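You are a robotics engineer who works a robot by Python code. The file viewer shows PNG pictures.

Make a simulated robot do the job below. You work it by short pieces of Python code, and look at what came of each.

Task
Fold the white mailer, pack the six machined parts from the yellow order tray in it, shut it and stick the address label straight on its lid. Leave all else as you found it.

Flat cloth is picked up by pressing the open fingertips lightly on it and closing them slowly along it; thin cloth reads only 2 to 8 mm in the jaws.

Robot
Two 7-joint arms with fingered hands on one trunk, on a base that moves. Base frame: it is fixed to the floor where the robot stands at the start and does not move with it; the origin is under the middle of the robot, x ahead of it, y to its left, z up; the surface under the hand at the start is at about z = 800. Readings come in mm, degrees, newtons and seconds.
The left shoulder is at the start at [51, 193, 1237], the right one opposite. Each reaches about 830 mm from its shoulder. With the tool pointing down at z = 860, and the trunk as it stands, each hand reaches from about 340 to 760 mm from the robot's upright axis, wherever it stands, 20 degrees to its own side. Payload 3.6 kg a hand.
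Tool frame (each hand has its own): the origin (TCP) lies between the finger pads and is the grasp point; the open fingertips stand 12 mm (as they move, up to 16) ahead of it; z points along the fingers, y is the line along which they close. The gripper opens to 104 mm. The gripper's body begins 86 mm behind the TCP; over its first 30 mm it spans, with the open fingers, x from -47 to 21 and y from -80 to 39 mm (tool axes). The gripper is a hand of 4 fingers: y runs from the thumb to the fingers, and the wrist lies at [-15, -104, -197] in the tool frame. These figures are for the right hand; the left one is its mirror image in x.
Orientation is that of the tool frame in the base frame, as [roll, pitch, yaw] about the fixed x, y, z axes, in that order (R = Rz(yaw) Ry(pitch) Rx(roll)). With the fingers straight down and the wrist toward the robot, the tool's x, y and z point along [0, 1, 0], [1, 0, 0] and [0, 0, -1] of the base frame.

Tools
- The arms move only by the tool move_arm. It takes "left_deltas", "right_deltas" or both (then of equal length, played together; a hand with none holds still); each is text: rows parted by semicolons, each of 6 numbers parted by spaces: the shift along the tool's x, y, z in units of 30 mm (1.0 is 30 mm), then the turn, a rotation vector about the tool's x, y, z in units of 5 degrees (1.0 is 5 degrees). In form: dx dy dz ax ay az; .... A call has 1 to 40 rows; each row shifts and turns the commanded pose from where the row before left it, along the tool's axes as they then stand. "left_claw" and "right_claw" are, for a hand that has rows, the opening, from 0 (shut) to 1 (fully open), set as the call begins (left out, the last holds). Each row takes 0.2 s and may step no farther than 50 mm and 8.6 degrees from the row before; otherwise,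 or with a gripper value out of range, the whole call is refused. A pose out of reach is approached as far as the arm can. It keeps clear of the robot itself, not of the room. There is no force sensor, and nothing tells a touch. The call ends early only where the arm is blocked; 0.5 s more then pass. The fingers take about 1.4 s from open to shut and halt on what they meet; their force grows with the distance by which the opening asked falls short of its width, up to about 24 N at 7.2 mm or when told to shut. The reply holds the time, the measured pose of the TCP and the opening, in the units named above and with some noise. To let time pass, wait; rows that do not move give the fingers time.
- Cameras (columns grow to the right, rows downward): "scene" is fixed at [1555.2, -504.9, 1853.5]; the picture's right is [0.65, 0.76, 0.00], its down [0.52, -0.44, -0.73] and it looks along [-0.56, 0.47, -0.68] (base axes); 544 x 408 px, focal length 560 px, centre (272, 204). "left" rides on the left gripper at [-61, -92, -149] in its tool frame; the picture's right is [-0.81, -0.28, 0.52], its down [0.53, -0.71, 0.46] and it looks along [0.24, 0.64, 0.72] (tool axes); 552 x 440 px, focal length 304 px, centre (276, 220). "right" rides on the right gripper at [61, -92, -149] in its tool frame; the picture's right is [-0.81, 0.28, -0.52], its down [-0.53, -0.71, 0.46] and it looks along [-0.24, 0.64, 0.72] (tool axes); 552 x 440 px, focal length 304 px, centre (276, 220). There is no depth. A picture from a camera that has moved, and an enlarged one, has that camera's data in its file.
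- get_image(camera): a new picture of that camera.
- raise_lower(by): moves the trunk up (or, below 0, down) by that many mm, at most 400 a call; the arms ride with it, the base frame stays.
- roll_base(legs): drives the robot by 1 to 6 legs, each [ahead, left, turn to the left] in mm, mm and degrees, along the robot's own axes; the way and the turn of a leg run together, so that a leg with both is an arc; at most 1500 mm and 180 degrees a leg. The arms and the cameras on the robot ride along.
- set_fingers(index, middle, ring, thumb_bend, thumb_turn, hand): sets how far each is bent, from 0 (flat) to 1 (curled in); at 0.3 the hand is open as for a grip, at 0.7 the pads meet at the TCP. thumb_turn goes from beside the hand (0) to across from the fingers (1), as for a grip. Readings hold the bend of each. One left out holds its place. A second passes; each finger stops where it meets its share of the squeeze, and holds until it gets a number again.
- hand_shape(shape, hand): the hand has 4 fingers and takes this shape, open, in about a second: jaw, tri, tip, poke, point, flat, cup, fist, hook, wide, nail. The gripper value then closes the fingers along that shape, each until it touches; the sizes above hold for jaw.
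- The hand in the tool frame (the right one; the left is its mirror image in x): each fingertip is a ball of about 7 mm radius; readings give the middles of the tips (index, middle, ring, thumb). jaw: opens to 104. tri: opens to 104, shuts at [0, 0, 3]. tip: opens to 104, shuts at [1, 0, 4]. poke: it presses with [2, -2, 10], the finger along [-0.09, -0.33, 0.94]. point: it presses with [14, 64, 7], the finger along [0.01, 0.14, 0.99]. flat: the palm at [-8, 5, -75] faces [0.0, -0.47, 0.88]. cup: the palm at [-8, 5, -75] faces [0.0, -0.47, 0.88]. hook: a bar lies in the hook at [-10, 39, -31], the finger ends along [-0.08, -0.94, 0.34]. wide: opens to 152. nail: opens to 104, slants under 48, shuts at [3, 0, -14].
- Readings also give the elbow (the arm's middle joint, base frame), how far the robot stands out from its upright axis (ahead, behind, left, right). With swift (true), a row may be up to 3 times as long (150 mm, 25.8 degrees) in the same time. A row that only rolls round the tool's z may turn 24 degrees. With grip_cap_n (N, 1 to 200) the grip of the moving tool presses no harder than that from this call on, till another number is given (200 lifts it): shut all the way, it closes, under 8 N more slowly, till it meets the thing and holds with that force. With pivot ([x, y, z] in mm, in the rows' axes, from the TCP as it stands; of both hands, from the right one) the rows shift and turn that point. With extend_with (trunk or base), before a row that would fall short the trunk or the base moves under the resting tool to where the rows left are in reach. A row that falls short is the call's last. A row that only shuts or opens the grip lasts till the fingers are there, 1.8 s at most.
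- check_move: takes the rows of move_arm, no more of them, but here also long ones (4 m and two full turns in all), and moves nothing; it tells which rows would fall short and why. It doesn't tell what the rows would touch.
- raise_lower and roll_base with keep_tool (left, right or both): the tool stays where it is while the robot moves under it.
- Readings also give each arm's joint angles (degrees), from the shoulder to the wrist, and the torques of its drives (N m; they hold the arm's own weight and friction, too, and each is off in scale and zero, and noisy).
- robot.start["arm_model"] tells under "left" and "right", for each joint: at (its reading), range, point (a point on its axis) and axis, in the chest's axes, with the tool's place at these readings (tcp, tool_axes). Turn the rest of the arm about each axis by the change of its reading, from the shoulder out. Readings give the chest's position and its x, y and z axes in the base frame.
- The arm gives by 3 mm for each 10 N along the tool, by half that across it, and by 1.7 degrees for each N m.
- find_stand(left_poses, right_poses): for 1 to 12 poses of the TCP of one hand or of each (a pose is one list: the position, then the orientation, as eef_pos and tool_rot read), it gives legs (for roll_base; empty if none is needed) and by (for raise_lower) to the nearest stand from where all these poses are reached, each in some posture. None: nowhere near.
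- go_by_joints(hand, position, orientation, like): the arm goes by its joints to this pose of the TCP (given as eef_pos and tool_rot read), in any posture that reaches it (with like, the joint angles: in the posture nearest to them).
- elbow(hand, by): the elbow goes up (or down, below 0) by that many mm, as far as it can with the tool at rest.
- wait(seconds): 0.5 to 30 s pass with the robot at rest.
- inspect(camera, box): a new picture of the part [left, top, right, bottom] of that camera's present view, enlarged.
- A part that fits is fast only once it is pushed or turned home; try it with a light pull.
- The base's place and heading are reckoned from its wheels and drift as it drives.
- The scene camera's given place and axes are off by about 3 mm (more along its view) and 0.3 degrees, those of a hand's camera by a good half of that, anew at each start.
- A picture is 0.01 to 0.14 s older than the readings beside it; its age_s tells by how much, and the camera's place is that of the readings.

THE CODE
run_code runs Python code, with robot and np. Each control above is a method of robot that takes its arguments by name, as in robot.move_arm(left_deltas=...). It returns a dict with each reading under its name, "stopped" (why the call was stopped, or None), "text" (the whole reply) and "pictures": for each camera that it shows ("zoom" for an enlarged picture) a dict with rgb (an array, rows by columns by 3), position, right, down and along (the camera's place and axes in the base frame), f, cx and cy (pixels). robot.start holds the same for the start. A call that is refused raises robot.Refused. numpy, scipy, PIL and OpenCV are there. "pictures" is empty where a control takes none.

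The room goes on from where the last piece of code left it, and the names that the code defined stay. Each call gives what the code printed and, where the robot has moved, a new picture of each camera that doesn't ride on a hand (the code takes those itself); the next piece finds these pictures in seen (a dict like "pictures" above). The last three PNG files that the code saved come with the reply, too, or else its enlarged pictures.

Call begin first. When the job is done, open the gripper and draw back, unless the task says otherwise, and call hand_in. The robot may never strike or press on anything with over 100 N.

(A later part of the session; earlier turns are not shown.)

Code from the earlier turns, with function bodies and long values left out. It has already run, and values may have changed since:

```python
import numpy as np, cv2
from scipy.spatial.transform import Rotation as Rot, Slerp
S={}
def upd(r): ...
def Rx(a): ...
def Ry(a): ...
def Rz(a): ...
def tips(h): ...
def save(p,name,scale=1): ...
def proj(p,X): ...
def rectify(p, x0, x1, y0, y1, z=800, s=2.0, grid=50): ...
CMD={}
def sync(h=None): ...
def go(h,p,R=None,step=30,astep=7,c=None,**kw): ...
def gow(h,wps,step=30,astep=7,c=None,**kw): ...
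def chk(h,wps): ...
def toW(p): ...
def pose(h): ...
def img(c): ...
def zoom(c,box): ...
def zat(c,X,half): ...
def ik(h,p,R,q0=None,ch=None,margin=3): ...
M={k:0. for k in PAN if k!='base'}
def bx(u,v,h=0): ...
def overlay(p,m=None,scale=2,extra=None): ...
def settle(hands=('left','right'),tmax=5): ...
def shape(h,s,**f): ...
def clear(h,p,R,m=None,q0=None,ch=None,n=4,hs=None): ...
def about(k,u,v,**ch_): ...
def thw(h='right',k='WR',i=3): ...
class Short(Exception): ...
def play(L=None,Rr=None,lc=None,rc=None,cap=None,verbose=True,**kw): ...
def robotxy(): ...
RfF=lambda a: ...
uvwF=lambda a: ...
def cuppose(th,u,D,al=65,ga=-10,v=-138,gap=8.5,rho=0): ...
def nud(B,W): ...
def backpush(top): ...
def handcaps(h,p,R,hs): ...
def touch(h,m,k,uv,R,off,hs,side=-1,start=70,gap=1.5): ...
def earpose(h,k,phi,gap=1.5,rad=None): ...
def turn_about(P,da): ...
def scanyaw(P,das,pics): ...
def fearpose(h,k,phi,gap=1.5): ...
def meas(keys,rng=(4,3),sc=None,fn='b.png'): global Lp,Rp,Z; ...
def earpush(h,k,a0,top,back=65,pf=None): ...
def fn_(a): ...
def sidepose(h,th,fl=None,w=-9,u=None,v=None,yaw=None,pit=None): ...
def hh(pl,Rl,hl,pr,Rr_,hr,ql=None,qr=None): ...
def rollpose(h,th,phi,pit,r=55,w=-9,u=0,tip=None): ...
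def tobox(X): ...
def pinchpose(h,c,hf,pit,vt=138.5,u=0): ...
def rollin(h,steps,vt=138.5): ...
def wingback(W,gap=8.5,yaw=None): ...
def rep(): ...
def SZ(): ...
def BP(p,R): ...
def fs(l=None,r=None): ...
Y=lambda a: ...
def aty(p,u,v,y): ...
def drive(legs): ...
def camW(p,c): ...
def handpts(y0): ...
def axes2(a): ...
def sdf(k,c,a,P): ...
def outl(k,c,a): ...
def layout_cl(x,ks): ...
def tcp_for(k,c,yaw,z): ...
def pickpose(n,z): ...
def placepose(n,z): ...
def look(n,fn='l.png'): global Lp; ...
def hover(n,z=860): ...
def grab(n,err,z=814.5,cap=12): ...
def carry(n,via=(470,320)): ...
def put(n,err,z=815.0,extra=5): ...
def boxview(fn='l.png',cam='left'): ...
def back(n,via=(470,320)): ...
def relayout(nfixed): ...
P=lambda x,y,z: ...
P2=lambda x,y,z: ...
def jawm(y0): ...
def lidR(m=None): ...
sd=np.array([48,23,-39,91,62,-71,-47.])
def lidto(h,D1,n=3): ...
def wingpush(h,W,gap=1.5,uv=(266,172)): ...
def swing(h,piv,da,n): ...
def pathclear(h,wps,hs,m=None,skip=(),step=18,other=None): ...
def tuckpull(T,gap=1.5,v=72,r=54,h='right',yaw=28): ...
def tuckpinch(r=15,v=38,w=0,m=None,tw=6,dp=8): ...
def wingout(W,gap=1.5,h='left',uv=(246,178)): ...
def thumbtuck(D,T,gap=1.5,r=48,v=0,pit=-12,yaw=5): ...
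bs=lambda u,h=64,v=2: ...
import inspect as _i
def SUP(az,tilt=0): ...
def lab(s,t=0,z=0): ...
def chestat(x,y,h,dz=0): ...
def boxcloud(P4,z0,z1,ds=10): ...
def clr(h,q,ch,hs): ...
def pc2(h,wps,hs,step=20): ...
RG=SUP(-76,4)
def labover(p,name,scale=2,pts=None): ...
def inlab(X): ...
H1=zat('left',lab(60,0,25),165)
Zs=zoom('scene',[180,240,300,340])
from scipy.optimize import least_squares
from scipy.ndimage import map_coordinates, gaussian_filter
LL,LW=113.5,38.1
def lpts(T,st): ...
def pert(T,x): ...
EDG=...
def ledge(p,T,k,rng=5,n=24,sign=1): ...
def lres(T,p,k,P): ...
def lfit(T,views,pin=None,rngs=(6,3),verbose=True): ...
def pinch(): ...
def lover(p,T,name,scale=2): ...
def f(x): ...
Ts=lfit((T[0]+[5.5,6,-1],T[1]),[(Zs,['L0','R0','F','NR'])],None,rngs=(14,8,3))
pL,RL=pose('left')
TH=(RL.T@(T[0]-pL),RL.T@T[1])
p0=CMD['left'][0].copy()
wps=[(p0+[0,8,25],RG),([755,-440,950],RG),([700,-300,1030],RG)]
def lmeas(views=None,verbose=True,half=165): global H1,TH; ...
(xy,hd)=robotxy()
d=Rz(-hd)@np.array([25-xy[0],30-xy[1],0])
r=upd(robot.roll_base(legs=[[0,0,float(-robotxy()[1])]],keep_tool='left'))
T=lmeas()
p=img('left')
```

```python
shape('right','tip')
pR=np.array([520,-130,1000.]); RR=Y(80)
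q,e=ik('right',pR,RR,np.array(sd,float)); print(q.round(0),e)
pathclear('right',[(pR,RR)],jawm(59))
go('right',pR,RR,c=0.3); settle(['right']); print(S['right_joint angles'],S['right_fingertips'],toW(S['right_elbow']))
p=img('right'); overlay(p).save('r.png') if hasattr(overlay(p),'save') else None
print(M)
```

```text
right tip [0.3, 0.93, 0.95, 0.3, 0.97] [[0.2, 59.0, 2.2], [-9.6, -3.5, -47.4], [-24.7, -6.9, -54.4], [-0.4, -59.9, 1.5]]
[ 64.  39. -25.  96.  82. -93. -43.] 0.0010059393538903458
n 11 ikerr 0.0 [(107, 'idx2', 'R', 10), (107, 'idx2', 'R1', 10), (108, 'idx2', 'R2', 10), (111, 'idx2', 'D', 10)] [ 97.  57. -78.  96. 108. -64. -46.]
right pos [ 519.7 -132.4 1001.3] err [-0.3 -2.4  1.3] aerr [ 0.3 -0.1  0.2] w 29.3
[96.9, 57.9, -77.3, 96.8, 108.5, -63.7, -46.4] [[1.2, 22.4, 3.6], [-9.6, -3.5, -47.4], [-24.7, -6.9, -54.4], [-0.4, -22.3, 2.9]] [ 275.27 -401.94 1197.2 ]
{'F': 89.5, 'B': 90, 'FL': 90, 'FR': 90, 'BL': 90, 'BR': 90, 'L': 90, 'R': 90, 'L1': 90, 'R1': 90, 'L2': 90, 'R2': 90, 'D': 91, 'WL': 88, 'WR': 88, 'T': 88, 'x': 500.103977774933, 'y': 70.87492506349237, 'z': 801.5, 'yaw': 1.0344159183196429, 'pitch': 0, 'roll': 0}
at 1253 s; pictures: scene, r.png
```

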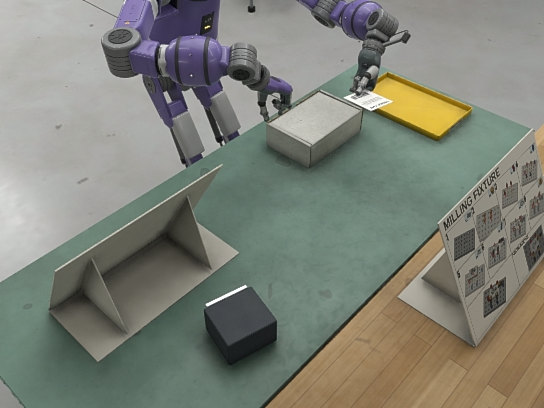

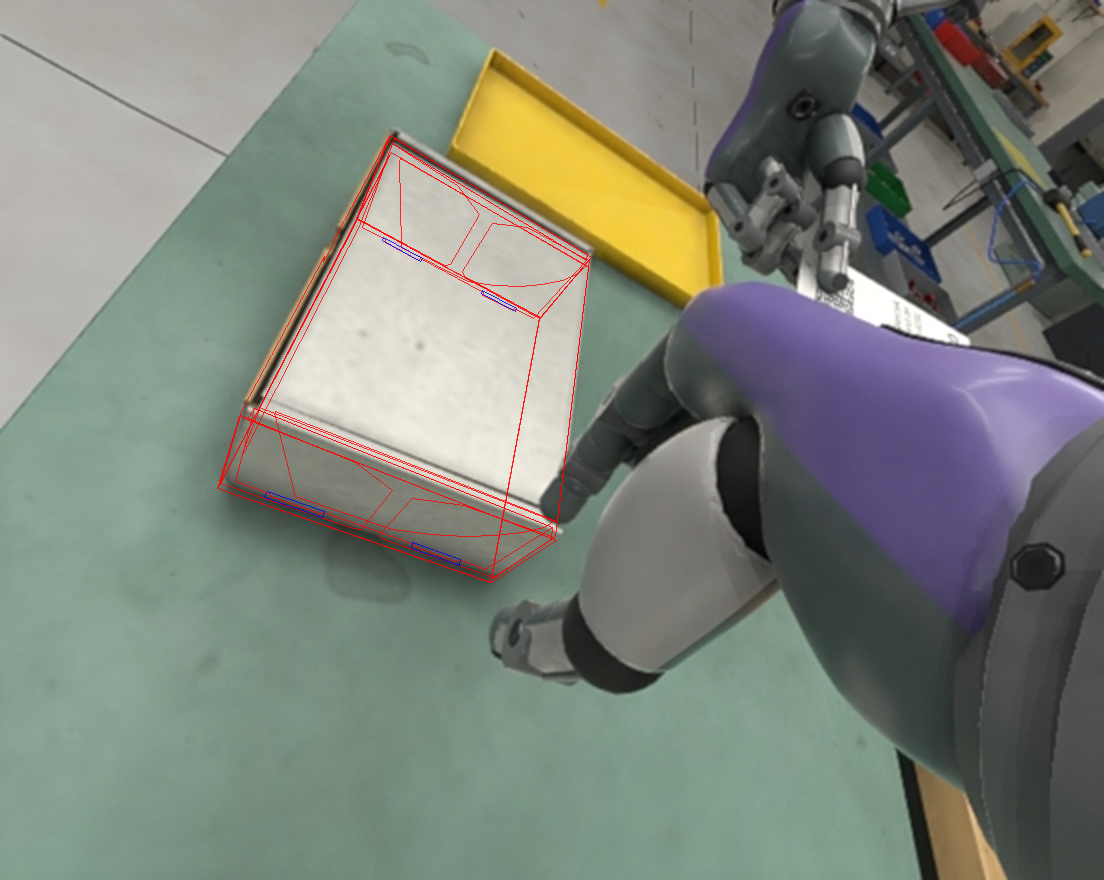

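```python
Rp=zat('right',bx(0,0,80),120)
im=rectify(Rp,390,610,-80,230,z=882,s=3.5,grid=50); im.save('r.png')
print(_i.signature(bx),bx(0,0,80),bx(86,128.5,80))
TH0=(np.array([11.26,1.87,-0.59]),Rot.from_matrix(np.array([[-0.85,-0.5,0.18],[-0.23,0.04,-0.97],[0.48,-0.86,-0.15]])).as_matrix())
def handfor(far,yaw,th,roll=0,TH_=None):
    TH_=TH_ or TH; Rl=Rz(yaw)@Ry(th)@Rx(roll); o=np.array(far,float)-Rl[:,0]*LL; R=Rl@TH_[1].T
    return o-R@TH_[0],R
pH,RH=handfor([557,48,882+40],1,21)
pathclear('left',[(pH+[40,10,50],RH),(pH,RH)],jawm(7),other=jawm(22)); print(pH)
print(chk('left',[(pH+[40,10,50],RH),(pH,RH),(pH-[0,0,45],RH),(pH-[50,0,45],RH)])[:60])
```

```text
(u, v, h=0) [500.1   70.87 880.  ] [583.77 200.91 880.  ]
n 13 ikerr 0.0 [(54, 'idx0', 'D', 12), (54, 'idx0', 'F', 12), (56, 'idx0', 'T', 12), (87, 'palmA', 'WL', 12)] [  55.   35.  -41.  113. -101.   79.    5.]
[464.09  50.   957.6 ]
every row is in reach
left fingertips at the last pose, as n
at 1253 s; pictures: scene, r.png
```

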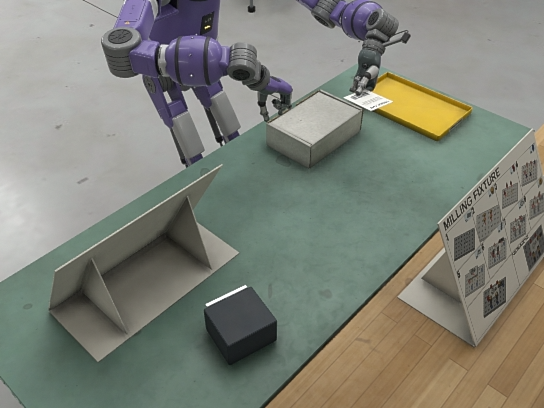

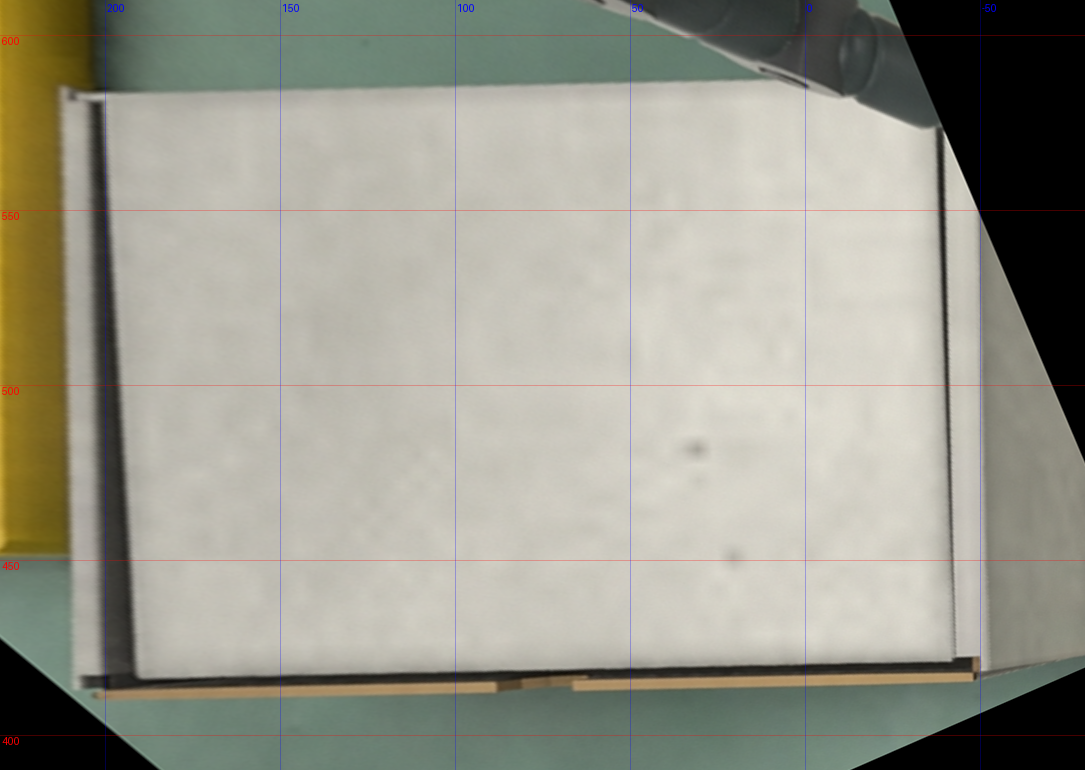

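```python
M.update(x=500.5,y=79.3,yaw=1.15)
FAR=bx(58,-15,82)
pH,RH=handfor(FAR+[0,0,35],1.15,21,TH_=TH0)
gow('left',[(pH+[50,10,55],RH),(pH,RH)],step=14,astep=4)
print(S['left_joint angles'],S['left_fingertips'])
TH=TH0; T=lmeas(); lover(H1,T,'l.png')
Rp=zat('right',lpts(T,(57,0))[0],90); lover(Rp,T,'r.png')
Zs=zoom('scene',[255,60,375,170]); save(Zs,'z.png',2)
```

```text
left pos [461.9  68.4 953.7] err [-0.3 -0.2 -0. ] aerr [ 0.  -0.2 -0.1] w 0.0
[53.4, 38.6, -40.0, 113.4, -99.8, 77.7, 2.4] [[-1.9, 4.0, 4.0], [9.0, -2.9, -59.0], [25.1, -4.3, -65.4], [0.1, -4.5, 1.6]]
origin [451.9  63.  957.2] ypr [ 1.27 20.96 -0.42] [('L', 24, 0.15), ('R', 24, 0.22), ('F', 24, 0.05)] pinch [12.8  3.2 -0. ]
change in hand [0.3 0.6 0.1] [-0.5  0.2  0.2]
at 1256 s; pictures: scene, l.png, r.png, z.png
```

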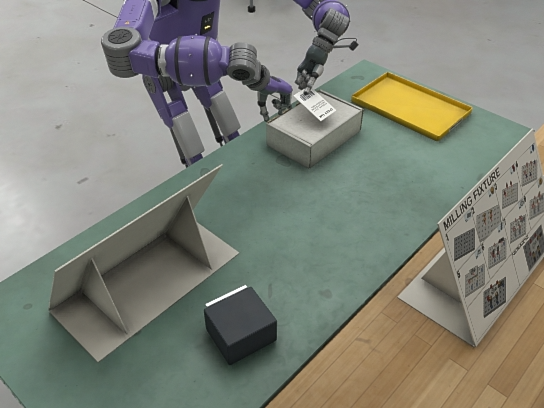

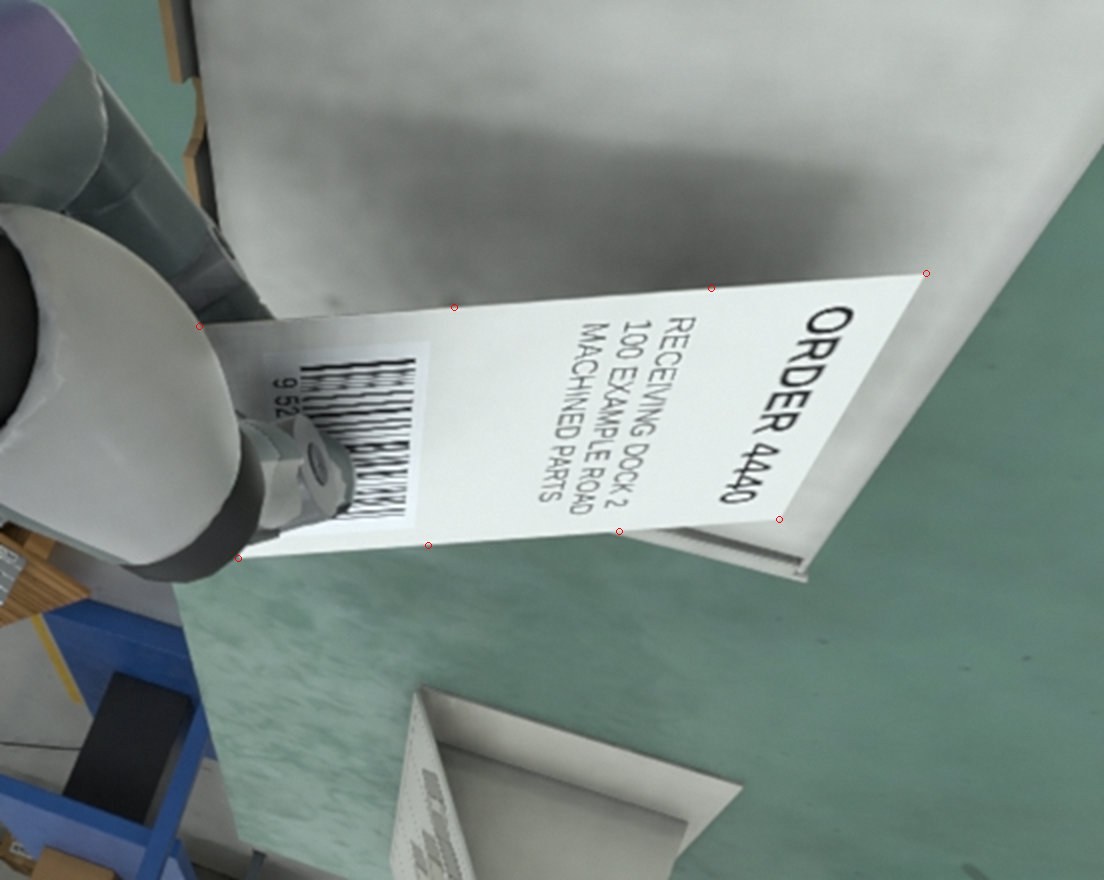

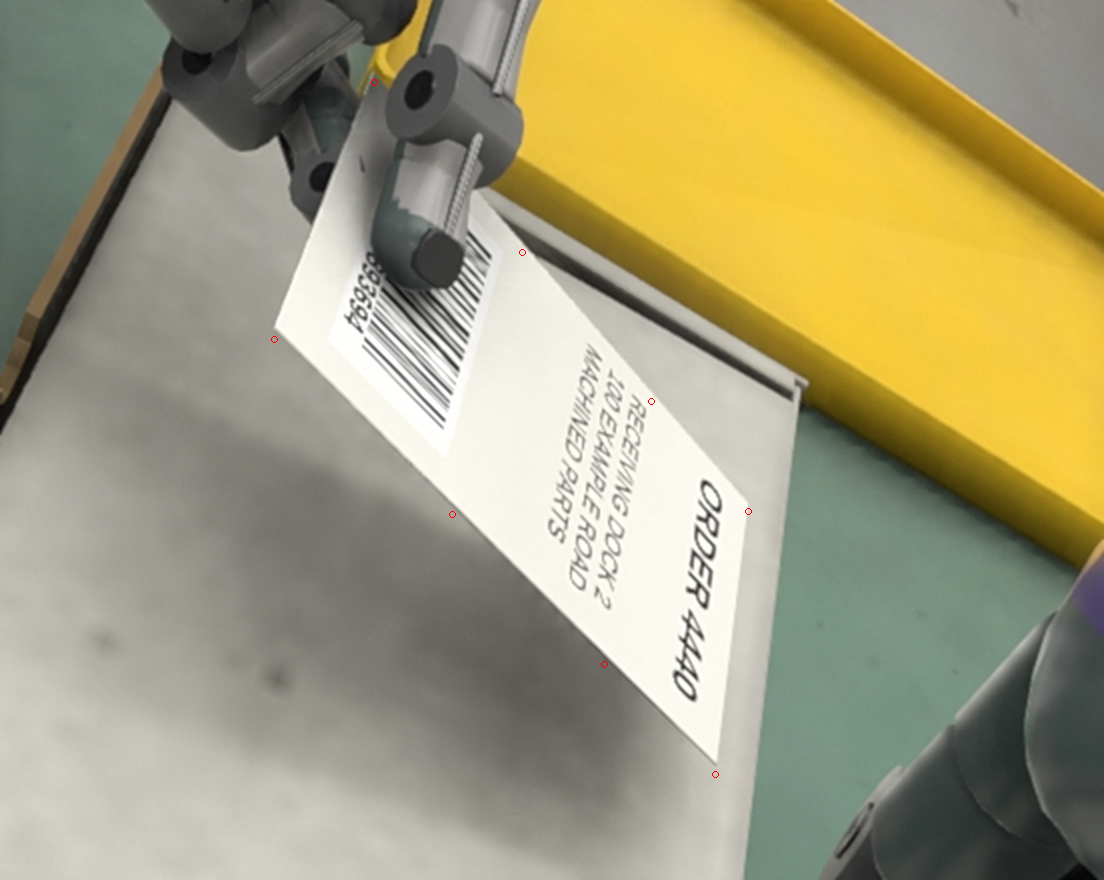

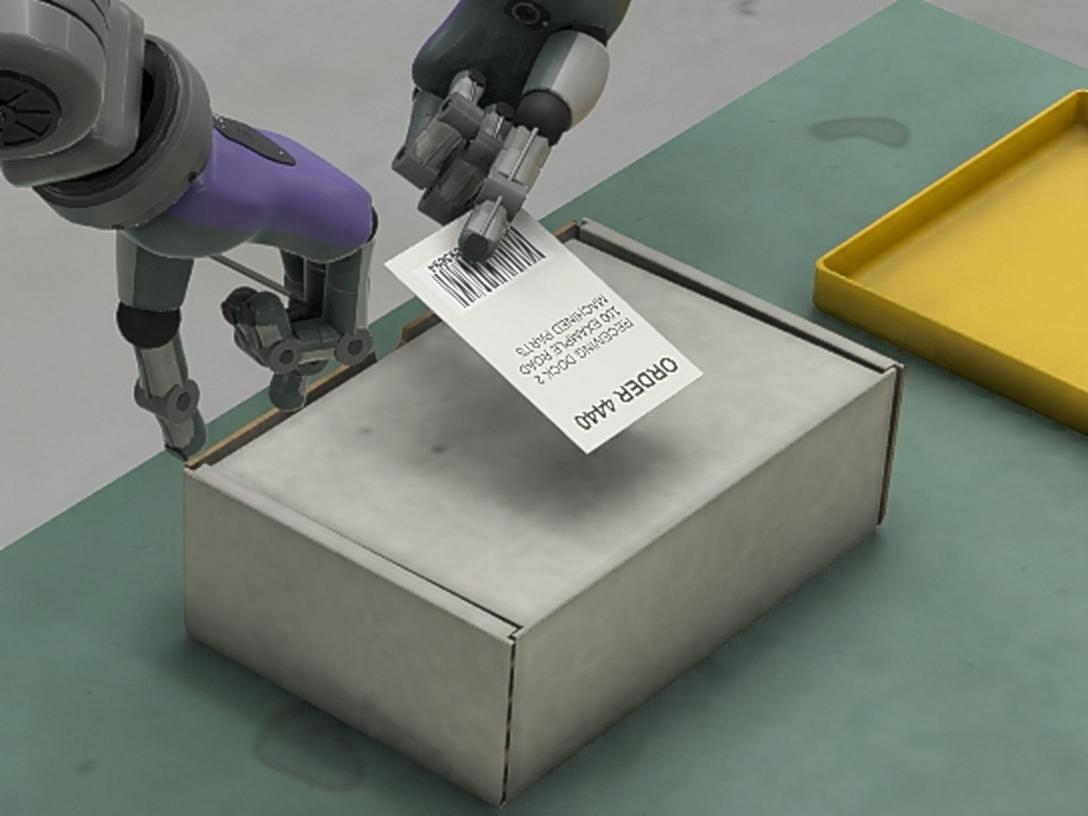

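```python
Tr=lfit(T,[(Rp,['L','R0','F','NR'])],None,rngs=(9,4,3))
Tj=lfit(T,[(H1,['L','R','F']),(Rp,['L','R0','F','NR'])],None,rngs=(9,5))
pH,RH=handfor(FAR+[0,0,8],1.15,21,TH_=TH0)
go('left',pH,RH,step=5)
T=lmeas(); 
Rp=zat('right',lpts(T,(57,0))[0]+[0,0,-10],110); Tr=lfit(T,[(Rp,['L','R0','F','NR'])],None,rngs=(9,4,3)); lover(Rp,Tr,'r.png')
print(lpts(T,[(LL,LW),(LL,-LW)]).round(1),lpts(Tr,[(LL,LW),(LL,-LW)]).round(1))
Zs=zoom('scene',[270,75,360,160]); save(Zs,'z.png',2)
```

```text
origin [451.   64.  958.4] ypr [ 1.28 20.87 -0.63] [('L', 24, 0.32), ('R0', 24, 0.16), ('F', 24, 0.04), ('NR', 24, 0.06)] pinch None
origin [451.1  64.3 958.2] ypr [ 1.13 20.77 -0.5 ] [('L', 24, 0.84), ('R', 24, 0.95), ('F', 24, 0.06), ('L', 24, 0.87), ('R0', 24, 0.16), ('F', 24, 0.2), ('NR', 24, 0.09)] pinch None
left pos [462.1  69.4 926.1] err [-0.1  0.8 -0.6] aerr [ 0.  -0.2 -0.2] w 0.0
origin [452.1  64.6 929.7] ypr [ 1.08 21.17 -0.34] [('L', 24, 0.11), ('R', 24, 0.13)] pinch [12.8  2.7  0. ]
change in hand [-0.3 -0.  -0.5] [ 0.1  0.2 -0.1]
origin [450.3  63.9 932.6] ypr [ 1.41 20.96 -0.47] [('L', 24, 0.55), ('R0', 24, 0.11), ('F', 24, 0.03), ('NR', 24, 0.06)] pinch None
[[557.2 104.6 888.5]
 [558.8  28.5 888.9]] [[555.2 104.6 891.7]
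 [557.3  28.5 892.3]]
at 1258 s; pictures: scene, r.png, z.png
```

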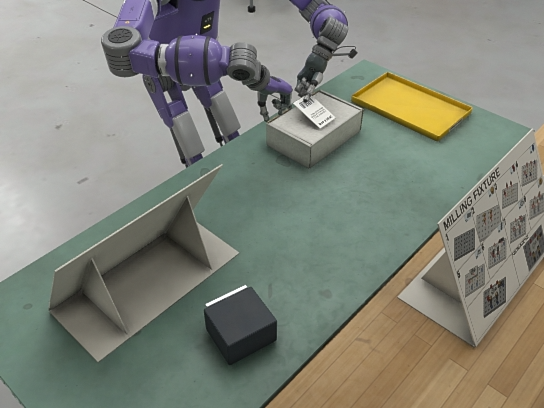

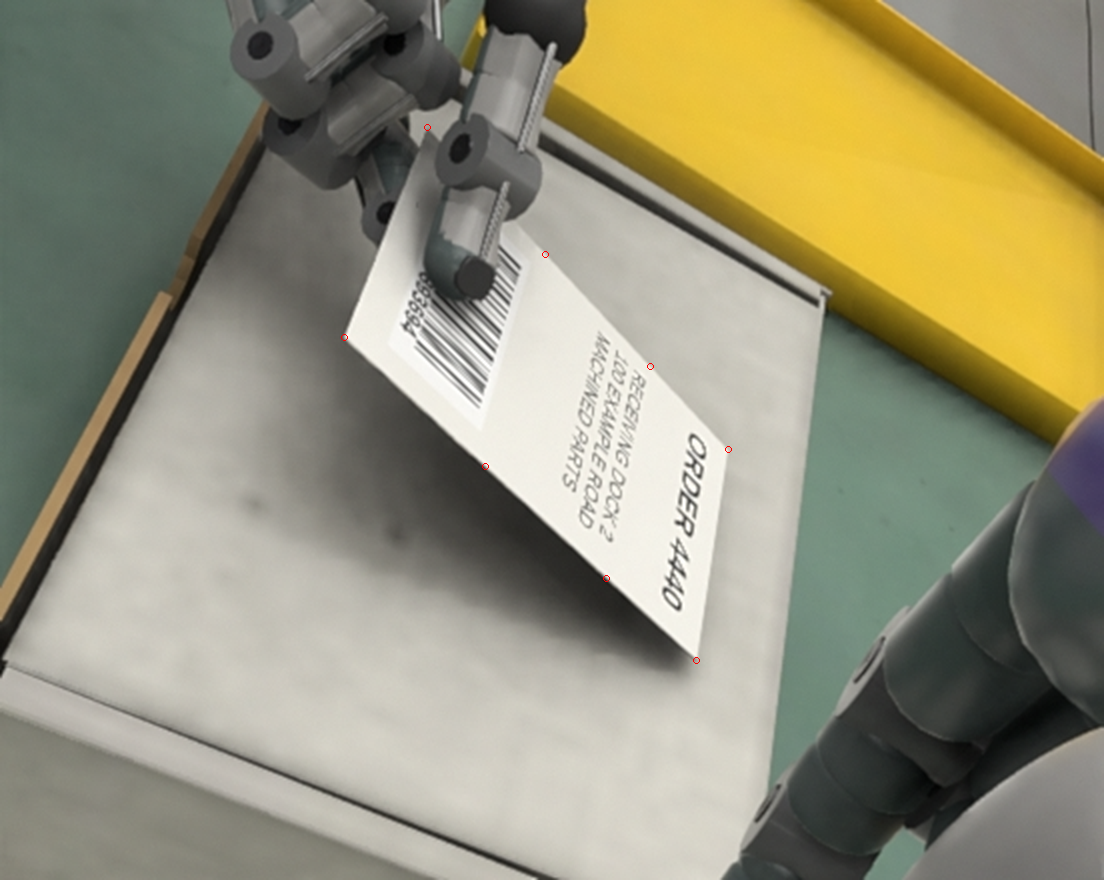

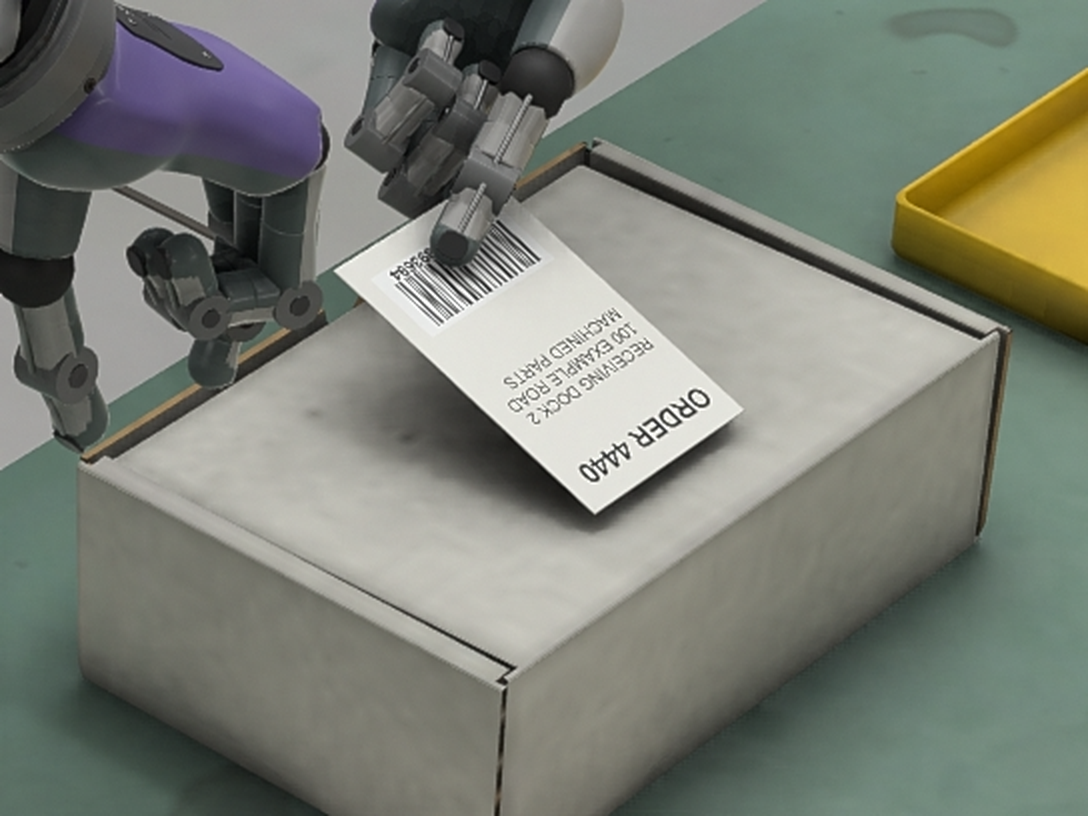

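```python
pH,RH=handfor(FAR+[0,0,-1.5],1.05,21,0.3,TH_=TH0)
go('left',pH,RH,step=2.5)
T=lmeas(); print(S['left_fingertips'])
Rp=zat('right',lpts(T,(57,0))[0]+[0,0,-10],110); Tr=lfit(T,[(Rp,['L','R0','F','NR'])],None,rngs=(9,4,3))
print(lpts(T,[(LL,LW),(LL,-LW)]).round(1),lpts(Tr,[(LL,LW),(LL,-LW)]).round(1))
Zs=zoom('scene',[270,75,360,160]); save(Zs,'z.png',2)
RP=Y(91); PIN=bx(52,-15,0); PIN[2]=890.7+3.3
for dz in (30,0):
    print(hh(*pose('left'),jawm(7),PIN+[0,0,dz],RP,jawm(22)), clear('right',PIN+[0,0,dz],RP,hs=jawm(22)))
```

```text
left pos [462.   68.2 917.6] err [-0.3 -0.5  0.3] aerr [0.1 0.  0.2] w 0.0
origin [450.9  61.1 921.1] ypr [ 1.91 19.52  0.18] [('L', 21, 0.2), ('R', 24, 0.21), ('F', 23, 0.03)] pinch [13.9  4.7 -0. ]
change in hand [1.9 0.6 1.4] [-0.1 -1.9  0.5]
[[-1.9, 4.0, 4.0], [9.0, -2.9, -59.0], [25.1, -4.3, -65.4], [0.1, -4.5, 1.6]]
origin [449.9  62.4 922.9] ypr [ 1.94 19.3  -0.03] [('L', 24, 0.25), ('R0', 24, 0.12), ('F', 24, 0.04), ('NR', 24, 0.04)] pinch None
[[556.6 102.8 883.3]
 [559.1  26.6 883.1]] [[555.7 104.1 885.4]
 [558.3  27.9 885.4]]
[(59, 'th0', 'idx0'), (59, 'th0', 'idx1')] (array([ 94.,  24., -83.,  74., 102., -58., -48.]), 0.0, [(31, 'idx2', 'D'), (31, 'mid2', 'D'), (33, 'th2', 'D'), (35, 'ring2', 'B')])
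[(52, 'th1', 'palmA'), (54, 'th0', 'palmA')] (array([ 91.,  23., -84.,  71., 101., -56., -51.]), 0.0, [(2, 'idx2', 'D'), (2, 'mid2', 'D'), (4, 'th2', 'D'), (5, 'ring2', 'D')])
at 1259 s; pictures: scene, z.png
```

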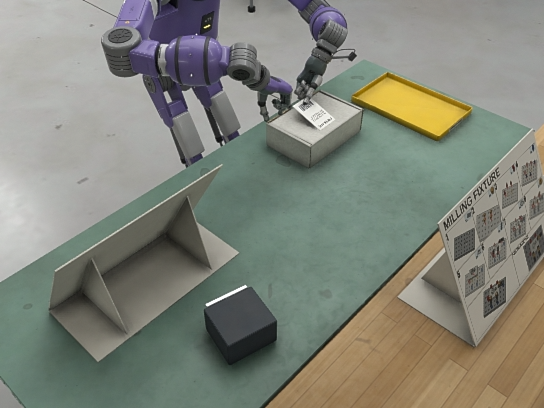

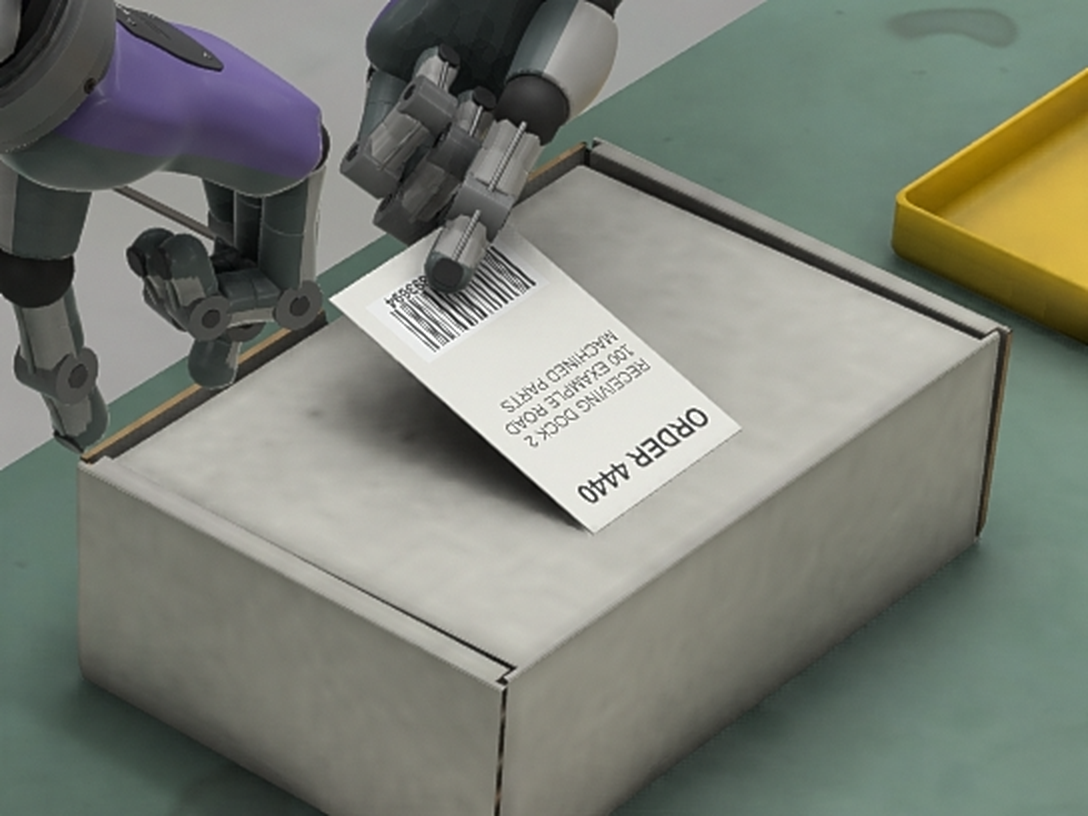

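```python
def lineW(p,A,B,z,rng=5,sign=1,n=30):
    # edge between world points A,B (xy) at height z; bright side is to the left of A->B when sign=1
    g=gaussian_filter(np.asarray(p['rgb']).astype(float).mean(2),0.6); A=np.array([*A[:2],z],float); B=np.array([*B[:2],z],float); t=(B-A)/np.linalg.norm(B-A); o=np.array([t[1],-t[0],0]); out=[]
    d=np.arange(-rng,rng+.01,.1)
    for w in np.linspace(0,1,n):
        X=A+(B-A)*w+d[:,None]*o
        v=np.mean([map_coordinates(g,(proj(p,X+j*t)-.5)[:,::-1].T,order=1) for j in(-1,0,1)],0); gr=-np.gradient(gaussian_filter(v,3))*sign; i=gr.argmax()
        if 0<i<len(d)-1: out.append(X[i,:2])
    P=np.array(out); m=np.ones(len(P),bool)
    for _ in range(4):
        c=P[m].mean(0); u=np.linalg.svd(P[m]-c)[2][0]; u*=np.sign(u@t[:2]); r=(P-c)@[-u[1],u[0]]; m=np.abs(r)<max(2*r[m].std(),.08)
    return round(float(np.degrees(np.arctan2(u[1],u[0]))),2),c.round(1),round(float(r[m].std()),2),int(m.sum())
for nm,p,off in (('right',Rp,(0,0)),('scene',Zs,(-1,-6)),('left',H1,(0,0))):
    o=np.array([*off,0])
    print(nm,'label far',lineW(p,bx(57,-48)+o,bx(57,18)+o,884,5),'lid back',lineW(p,bx(86,-60)+o,bx(86,60)+o,884,5))
im=rectify(Rp,400,610,-70,220,z=884,s=3.5,grid=50); im.save('r.png')
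```

```text
right label far (91.95, array([557.7,  65.4]), 0.04, 30) lid back (91.24, array([584.5,  79.7]), 0.05, 28)
scene label far (91.42, array([559.5,  60. ]), 0.04, 29) lid back (90.61, array([587.6,  75.1]), 0.06, 26)
left label far (91.74, array([557.5,  65.4]), 0.03, 30) lid back (91.01, array([584.8,  47.9]), 0.03, 14)
at 1259 s; pictures: r.png
```

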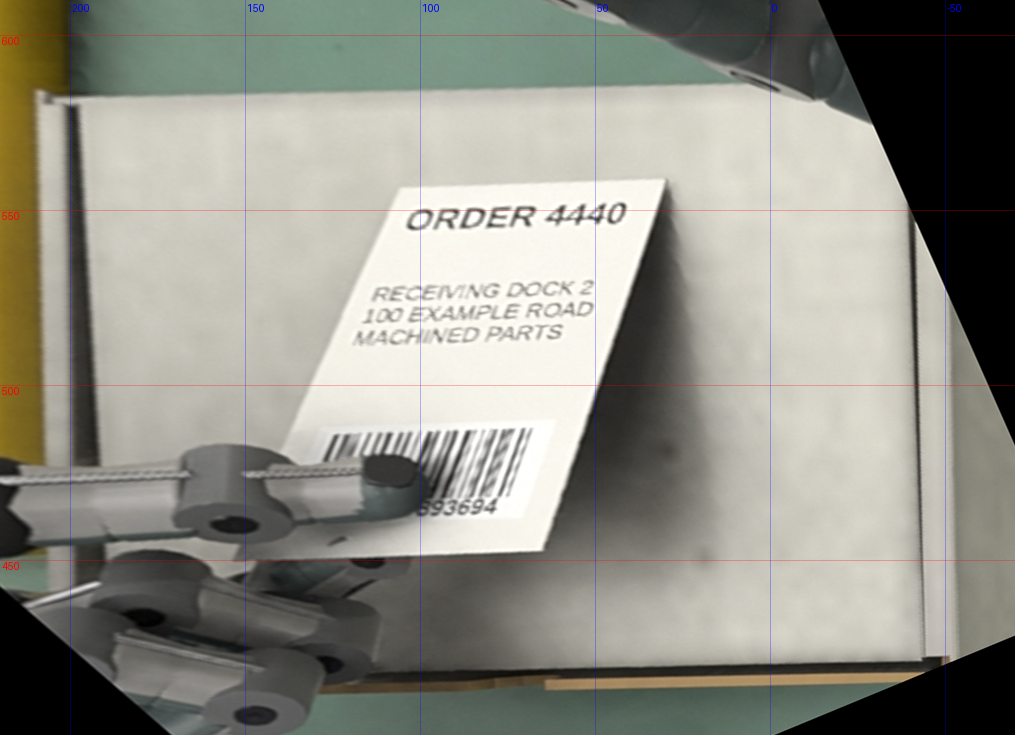

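```python
def yawchk(zs=True):
    global Rp,Zs
    Rp=zat('right',bx(20,-15,90),110); Zs=zoom('scene',[270,75,360,160])
    for nm,p,off in (('right',Rp,(0,0)),('scene',Zs,(2,-5))):
        o=np.array([*off,0]); a=lineW(p,bx(57,-48)+o,bx(57,18)+o,884,6); b=lineW(p,bx(85,-60)+o,bx(85,60)+o,884,5)
        print(nm,'label far',a,'lid back',b,'diff',round(a[0]-b[0],2))
pc,Rc=CMD['left']; go('left',pc+[0,0,6],Rc,step=2,verbose=False); T=lmeas()
pH,RH=handfor(FAR+[0,0,4],0.55,21,0.3,TH_=TH0); go('left',pH,RH,step=2)
pH,RH=handfor(FAR+[0,0,0],0.55,21,0.3,TH_=TH0); go('left',pH,RH,step=1.5)
T=lmeas(); yawchk(); save(Zs,'z.png',2)
```

```text
origin [452.1  62.2 926.4] ypr [ 1.13 20.99 -0.58] [('L', 24, 0.11), ('R', 24, 0.13), ('F', 24, 0.04)] pinch [13.5  4.  -0. ]
change in hand [-0.7 -0.4 -0.6] [-0.5  1.5 -0.6]
left pos [462.4  68.3 922.6] err [ 0.1 -1.3 -0.2] aerr [0.2 0.1 0.2] w 0.0
left pos [463.1  69.8 919.4] err [0.8 0.2 0.6] aerr [0.2 0.1 0.2] w 0.0
origin [447.6  68.1 924.2] ypr [ 2.21 18.93  1.71] [('L', 24, 0.32), ('R', 24, 0.75), ('F', 24, 0.09)] pinch [18.3 -1.   0.1]
change in hand [ 1.7  2.1 -6.1] [ 1.7 -2.1  1.3]
right label far (91.15, array([558.3,  64.7]), 0.0, 28) lid back (91.23, array([584.5,  78.6]), 0.04, 27) diff -0.08
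scene label far (90.66, array([560.2,  60.7]), 0.03, 28) lid back (90.65, array([587.6,  71.9]), 0.05, 26) diff 0.01
at 1262 s; pictures: scene, z.png
```

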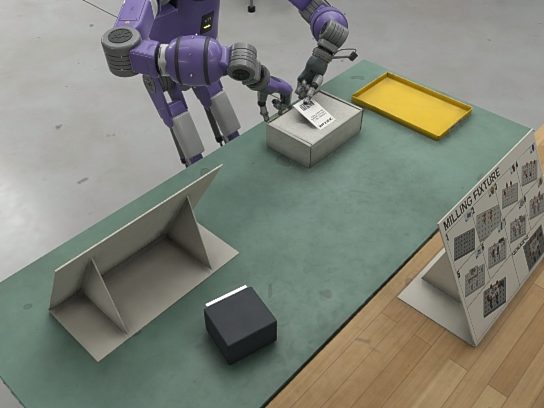

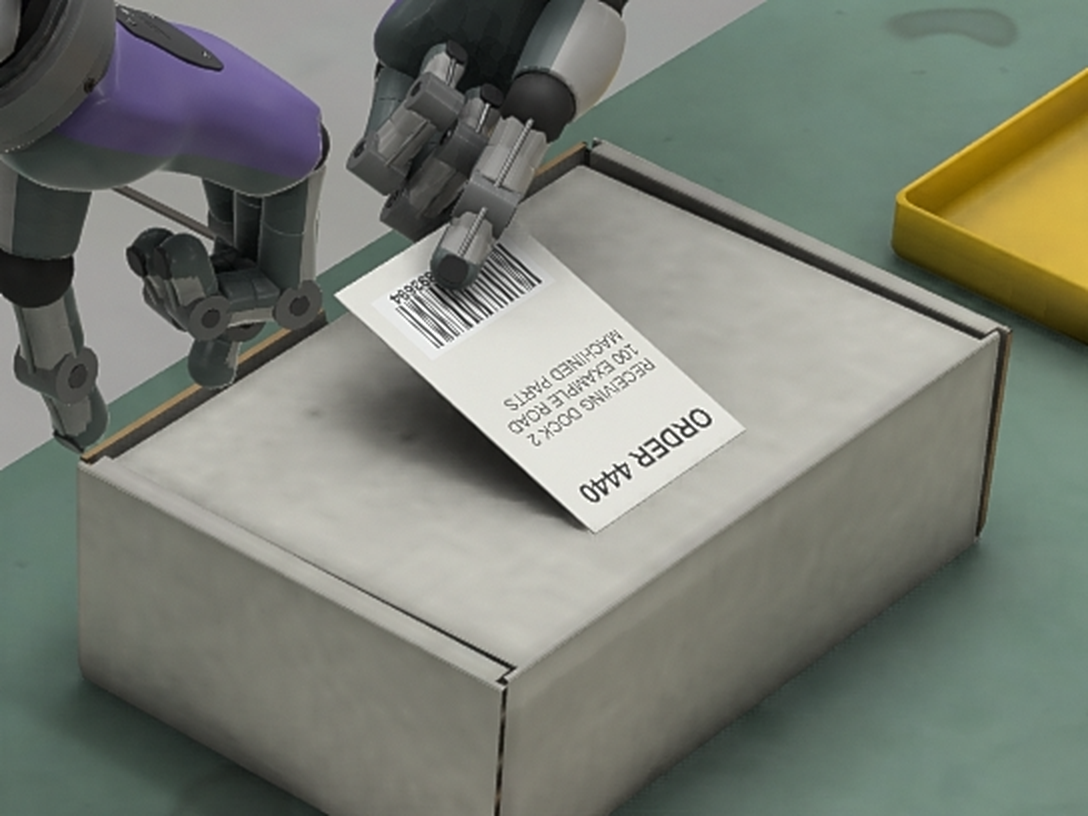

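```python
PIN=np.array([552.3,66,896.5])
wps=[([556,-40,975],RP),(PIN+[2,0,45],RP),(PIN+[0,0,12],RP)]
pathclear('right',wps,jawm(22),other=jawm(7))
gow('right',wps,step=14)
go('right',PIN+[0,0,3],RP,step=3)
print(tips('right').round(1)[[0,3]],S['right_fingertips'],S['right_joint torques'])
Lp=zat('left',PIN,110); save(Lp,'l.png',2)
Zs=zoom('scene',[270,75,360,160]); save(Zs,'z.png',2)
```

```text
n 15 ikerr 0.0 [(16, 'idx2', 'D', 14), (20, 'ring2', 'B', 14), (54, 'palmA', 'other th0', 14), (72, 'th2', 'R1', 8)] [ 92.  23. -84.  73. 101. -57. -49.]
right pos [550.8  64.  907.4] err [-1.5 -2.  -1.1] aerr [-0.   0.1 -0.1] w 29.6
right pos [551.6  64.7 900.6] err [-0.7 -1.3  1.1] aerr [-0.1  0.1 -0.1] w 29.6
[[550.   87.  897. ]
 [552.3  42.4 897.7]] [[1.2, 22.4, 3.6], [-9.6, -3.5, -47.4], [-24.7, -6.9, -54.4], [-0.4, -22.3, 2.9]] [13.53, 0.59, 6.21, 1.19, 0.27, 0.43, 0.08]
at 1267 s; pictures: scene, l.png, z.png
```

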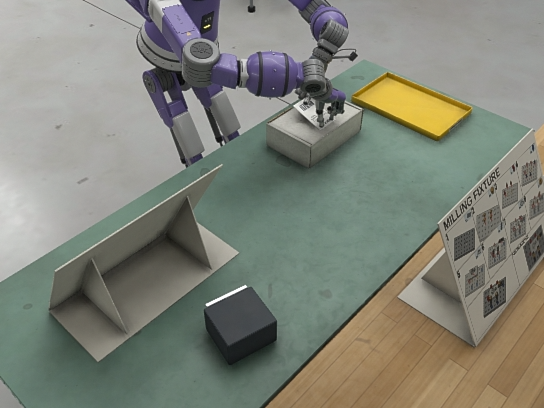

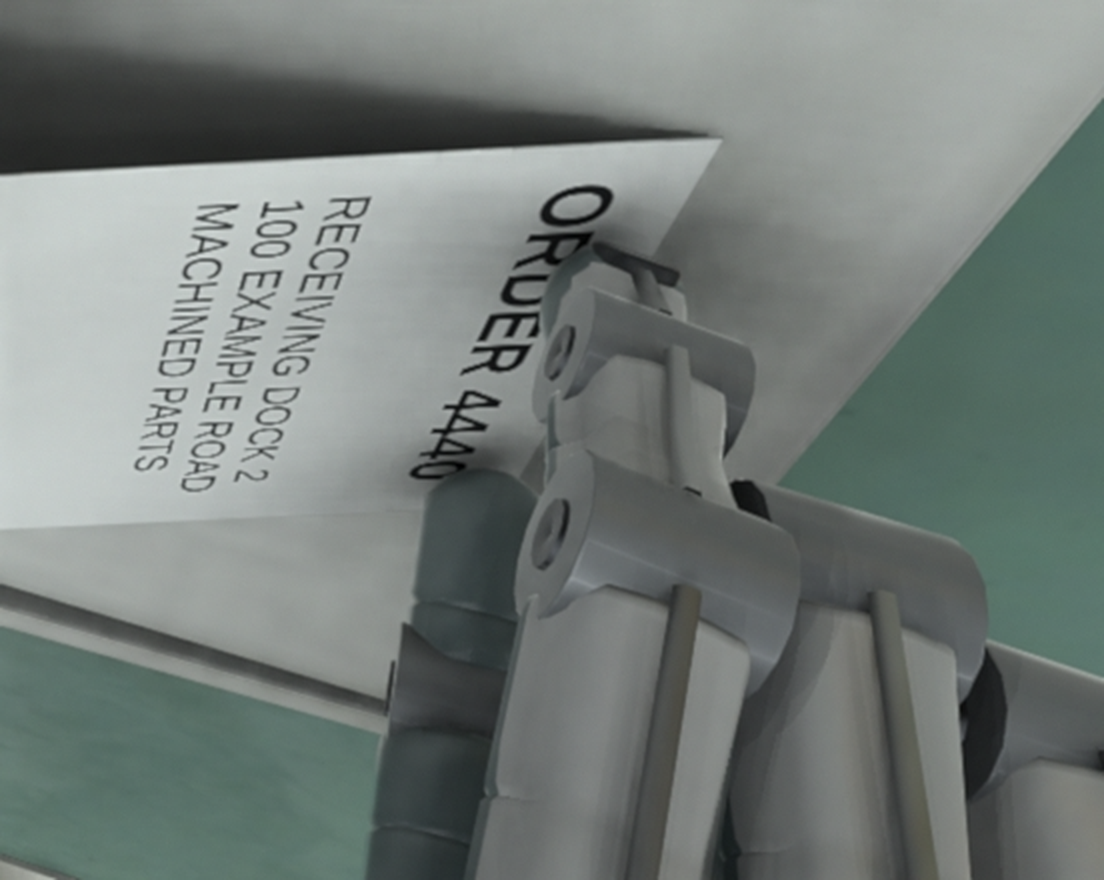

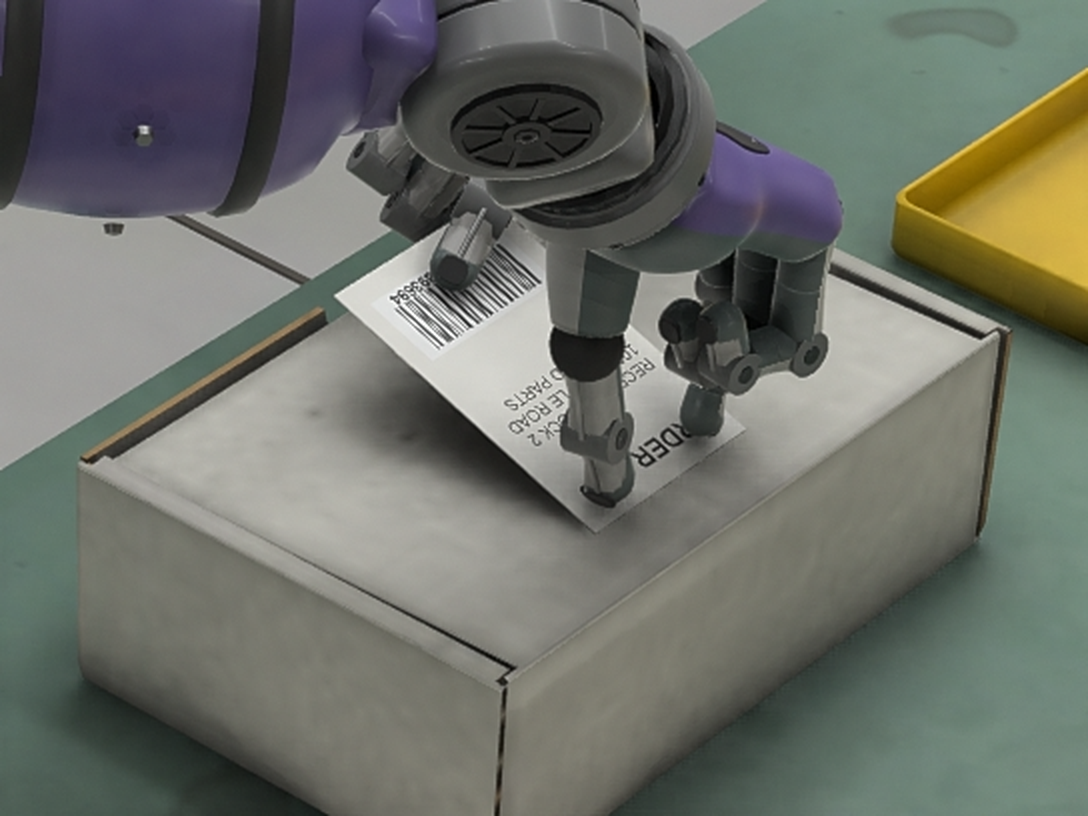

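```python
def edgepos():
    p=zat('left',PIN,110); T=(pose('left')[0]+pose('left')[1]@TH0[0],pose('left')[1]@TH0[1])
    g=np.asarray(p['rgb']).astype(float).mean(2)
    return p,lineW(p,(545,103),(505,102),890,8,sign=1)[1]
for dz in (1,-0.5,-2,-3.5):
    go('right',PIN+[0.8,0.8,dz],RP,step=1.5)
    Lp,e=edgepos(); print(dz,tips('right').round(1)[[0,3]].tolist(),S['right_fingertips'][0],S['right_fingertips'][3],S['right_joint torques'],e)
save(Lp,'l.png',2)
Zs=zoom('scene',[270,75,360,160]); save(Zs,'z.png',2)
```

```text
right pos [553.7  67.3 898.8] err [0.6 0.5 1.3] aerr [-0.1  0.1 -0.1] w 29.7
1 [[552.2, 89.7, 895.2], [554.5, 43.5, 895.3]] [1.2, 22.4, 3.6] [-0.4, -23.8, 3.5] [13.15, -0.1, 5.23, 0.4, 0.18, 0.22, 0.05] [528.5 101.6]
right pos [553.   65.4 897.9] err [-0.1 -1.4  1.9] aerr [ 0.2  0.  -0.2] w 33.7
-0.5 [[551.5, 87.8, 894.4], [553.1, 40.9, 894.8]] [1.2, 22.4, 3.6] [0.2, -24.5, 3.0] [12.08, 0.86, 4.55, 0.83, 0.2, -0.03, 0.06] [527.8 101.4]
right pos [554.   68.4 896.7] err [0.9 1.6 2.2] aerr [ 0.  -0.1 -0.1] w 27.4
-2 [[552.7, 84.0, 894.6], [555.1, 50.4, 895.3]] [1.0, 15.6, 2.1] [-0.9, -18.0, 1.4] [12.06, 0.53, 4.14, 1.2, 0.25, -0.28, 0.14] [527.7 101.7]
right pos [554.4  65.9 897.1] err [ 1.3 -0.9  4.1] aerr [ 0.1 -0.2 -0.1] w 36.4
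-3.5 [[553.1, 91.7, 892.5], [555.9, 40.4, 894.6]] [0.9, 25.8, 4.6] [-1.1, -25.6, 2.5] [10.27, 0.52, 2.96, 0.25, -0.04, -0.49, 0.02] [532.6 100.3]
at 1270 s; pictures: scene, l.png, z.png
```

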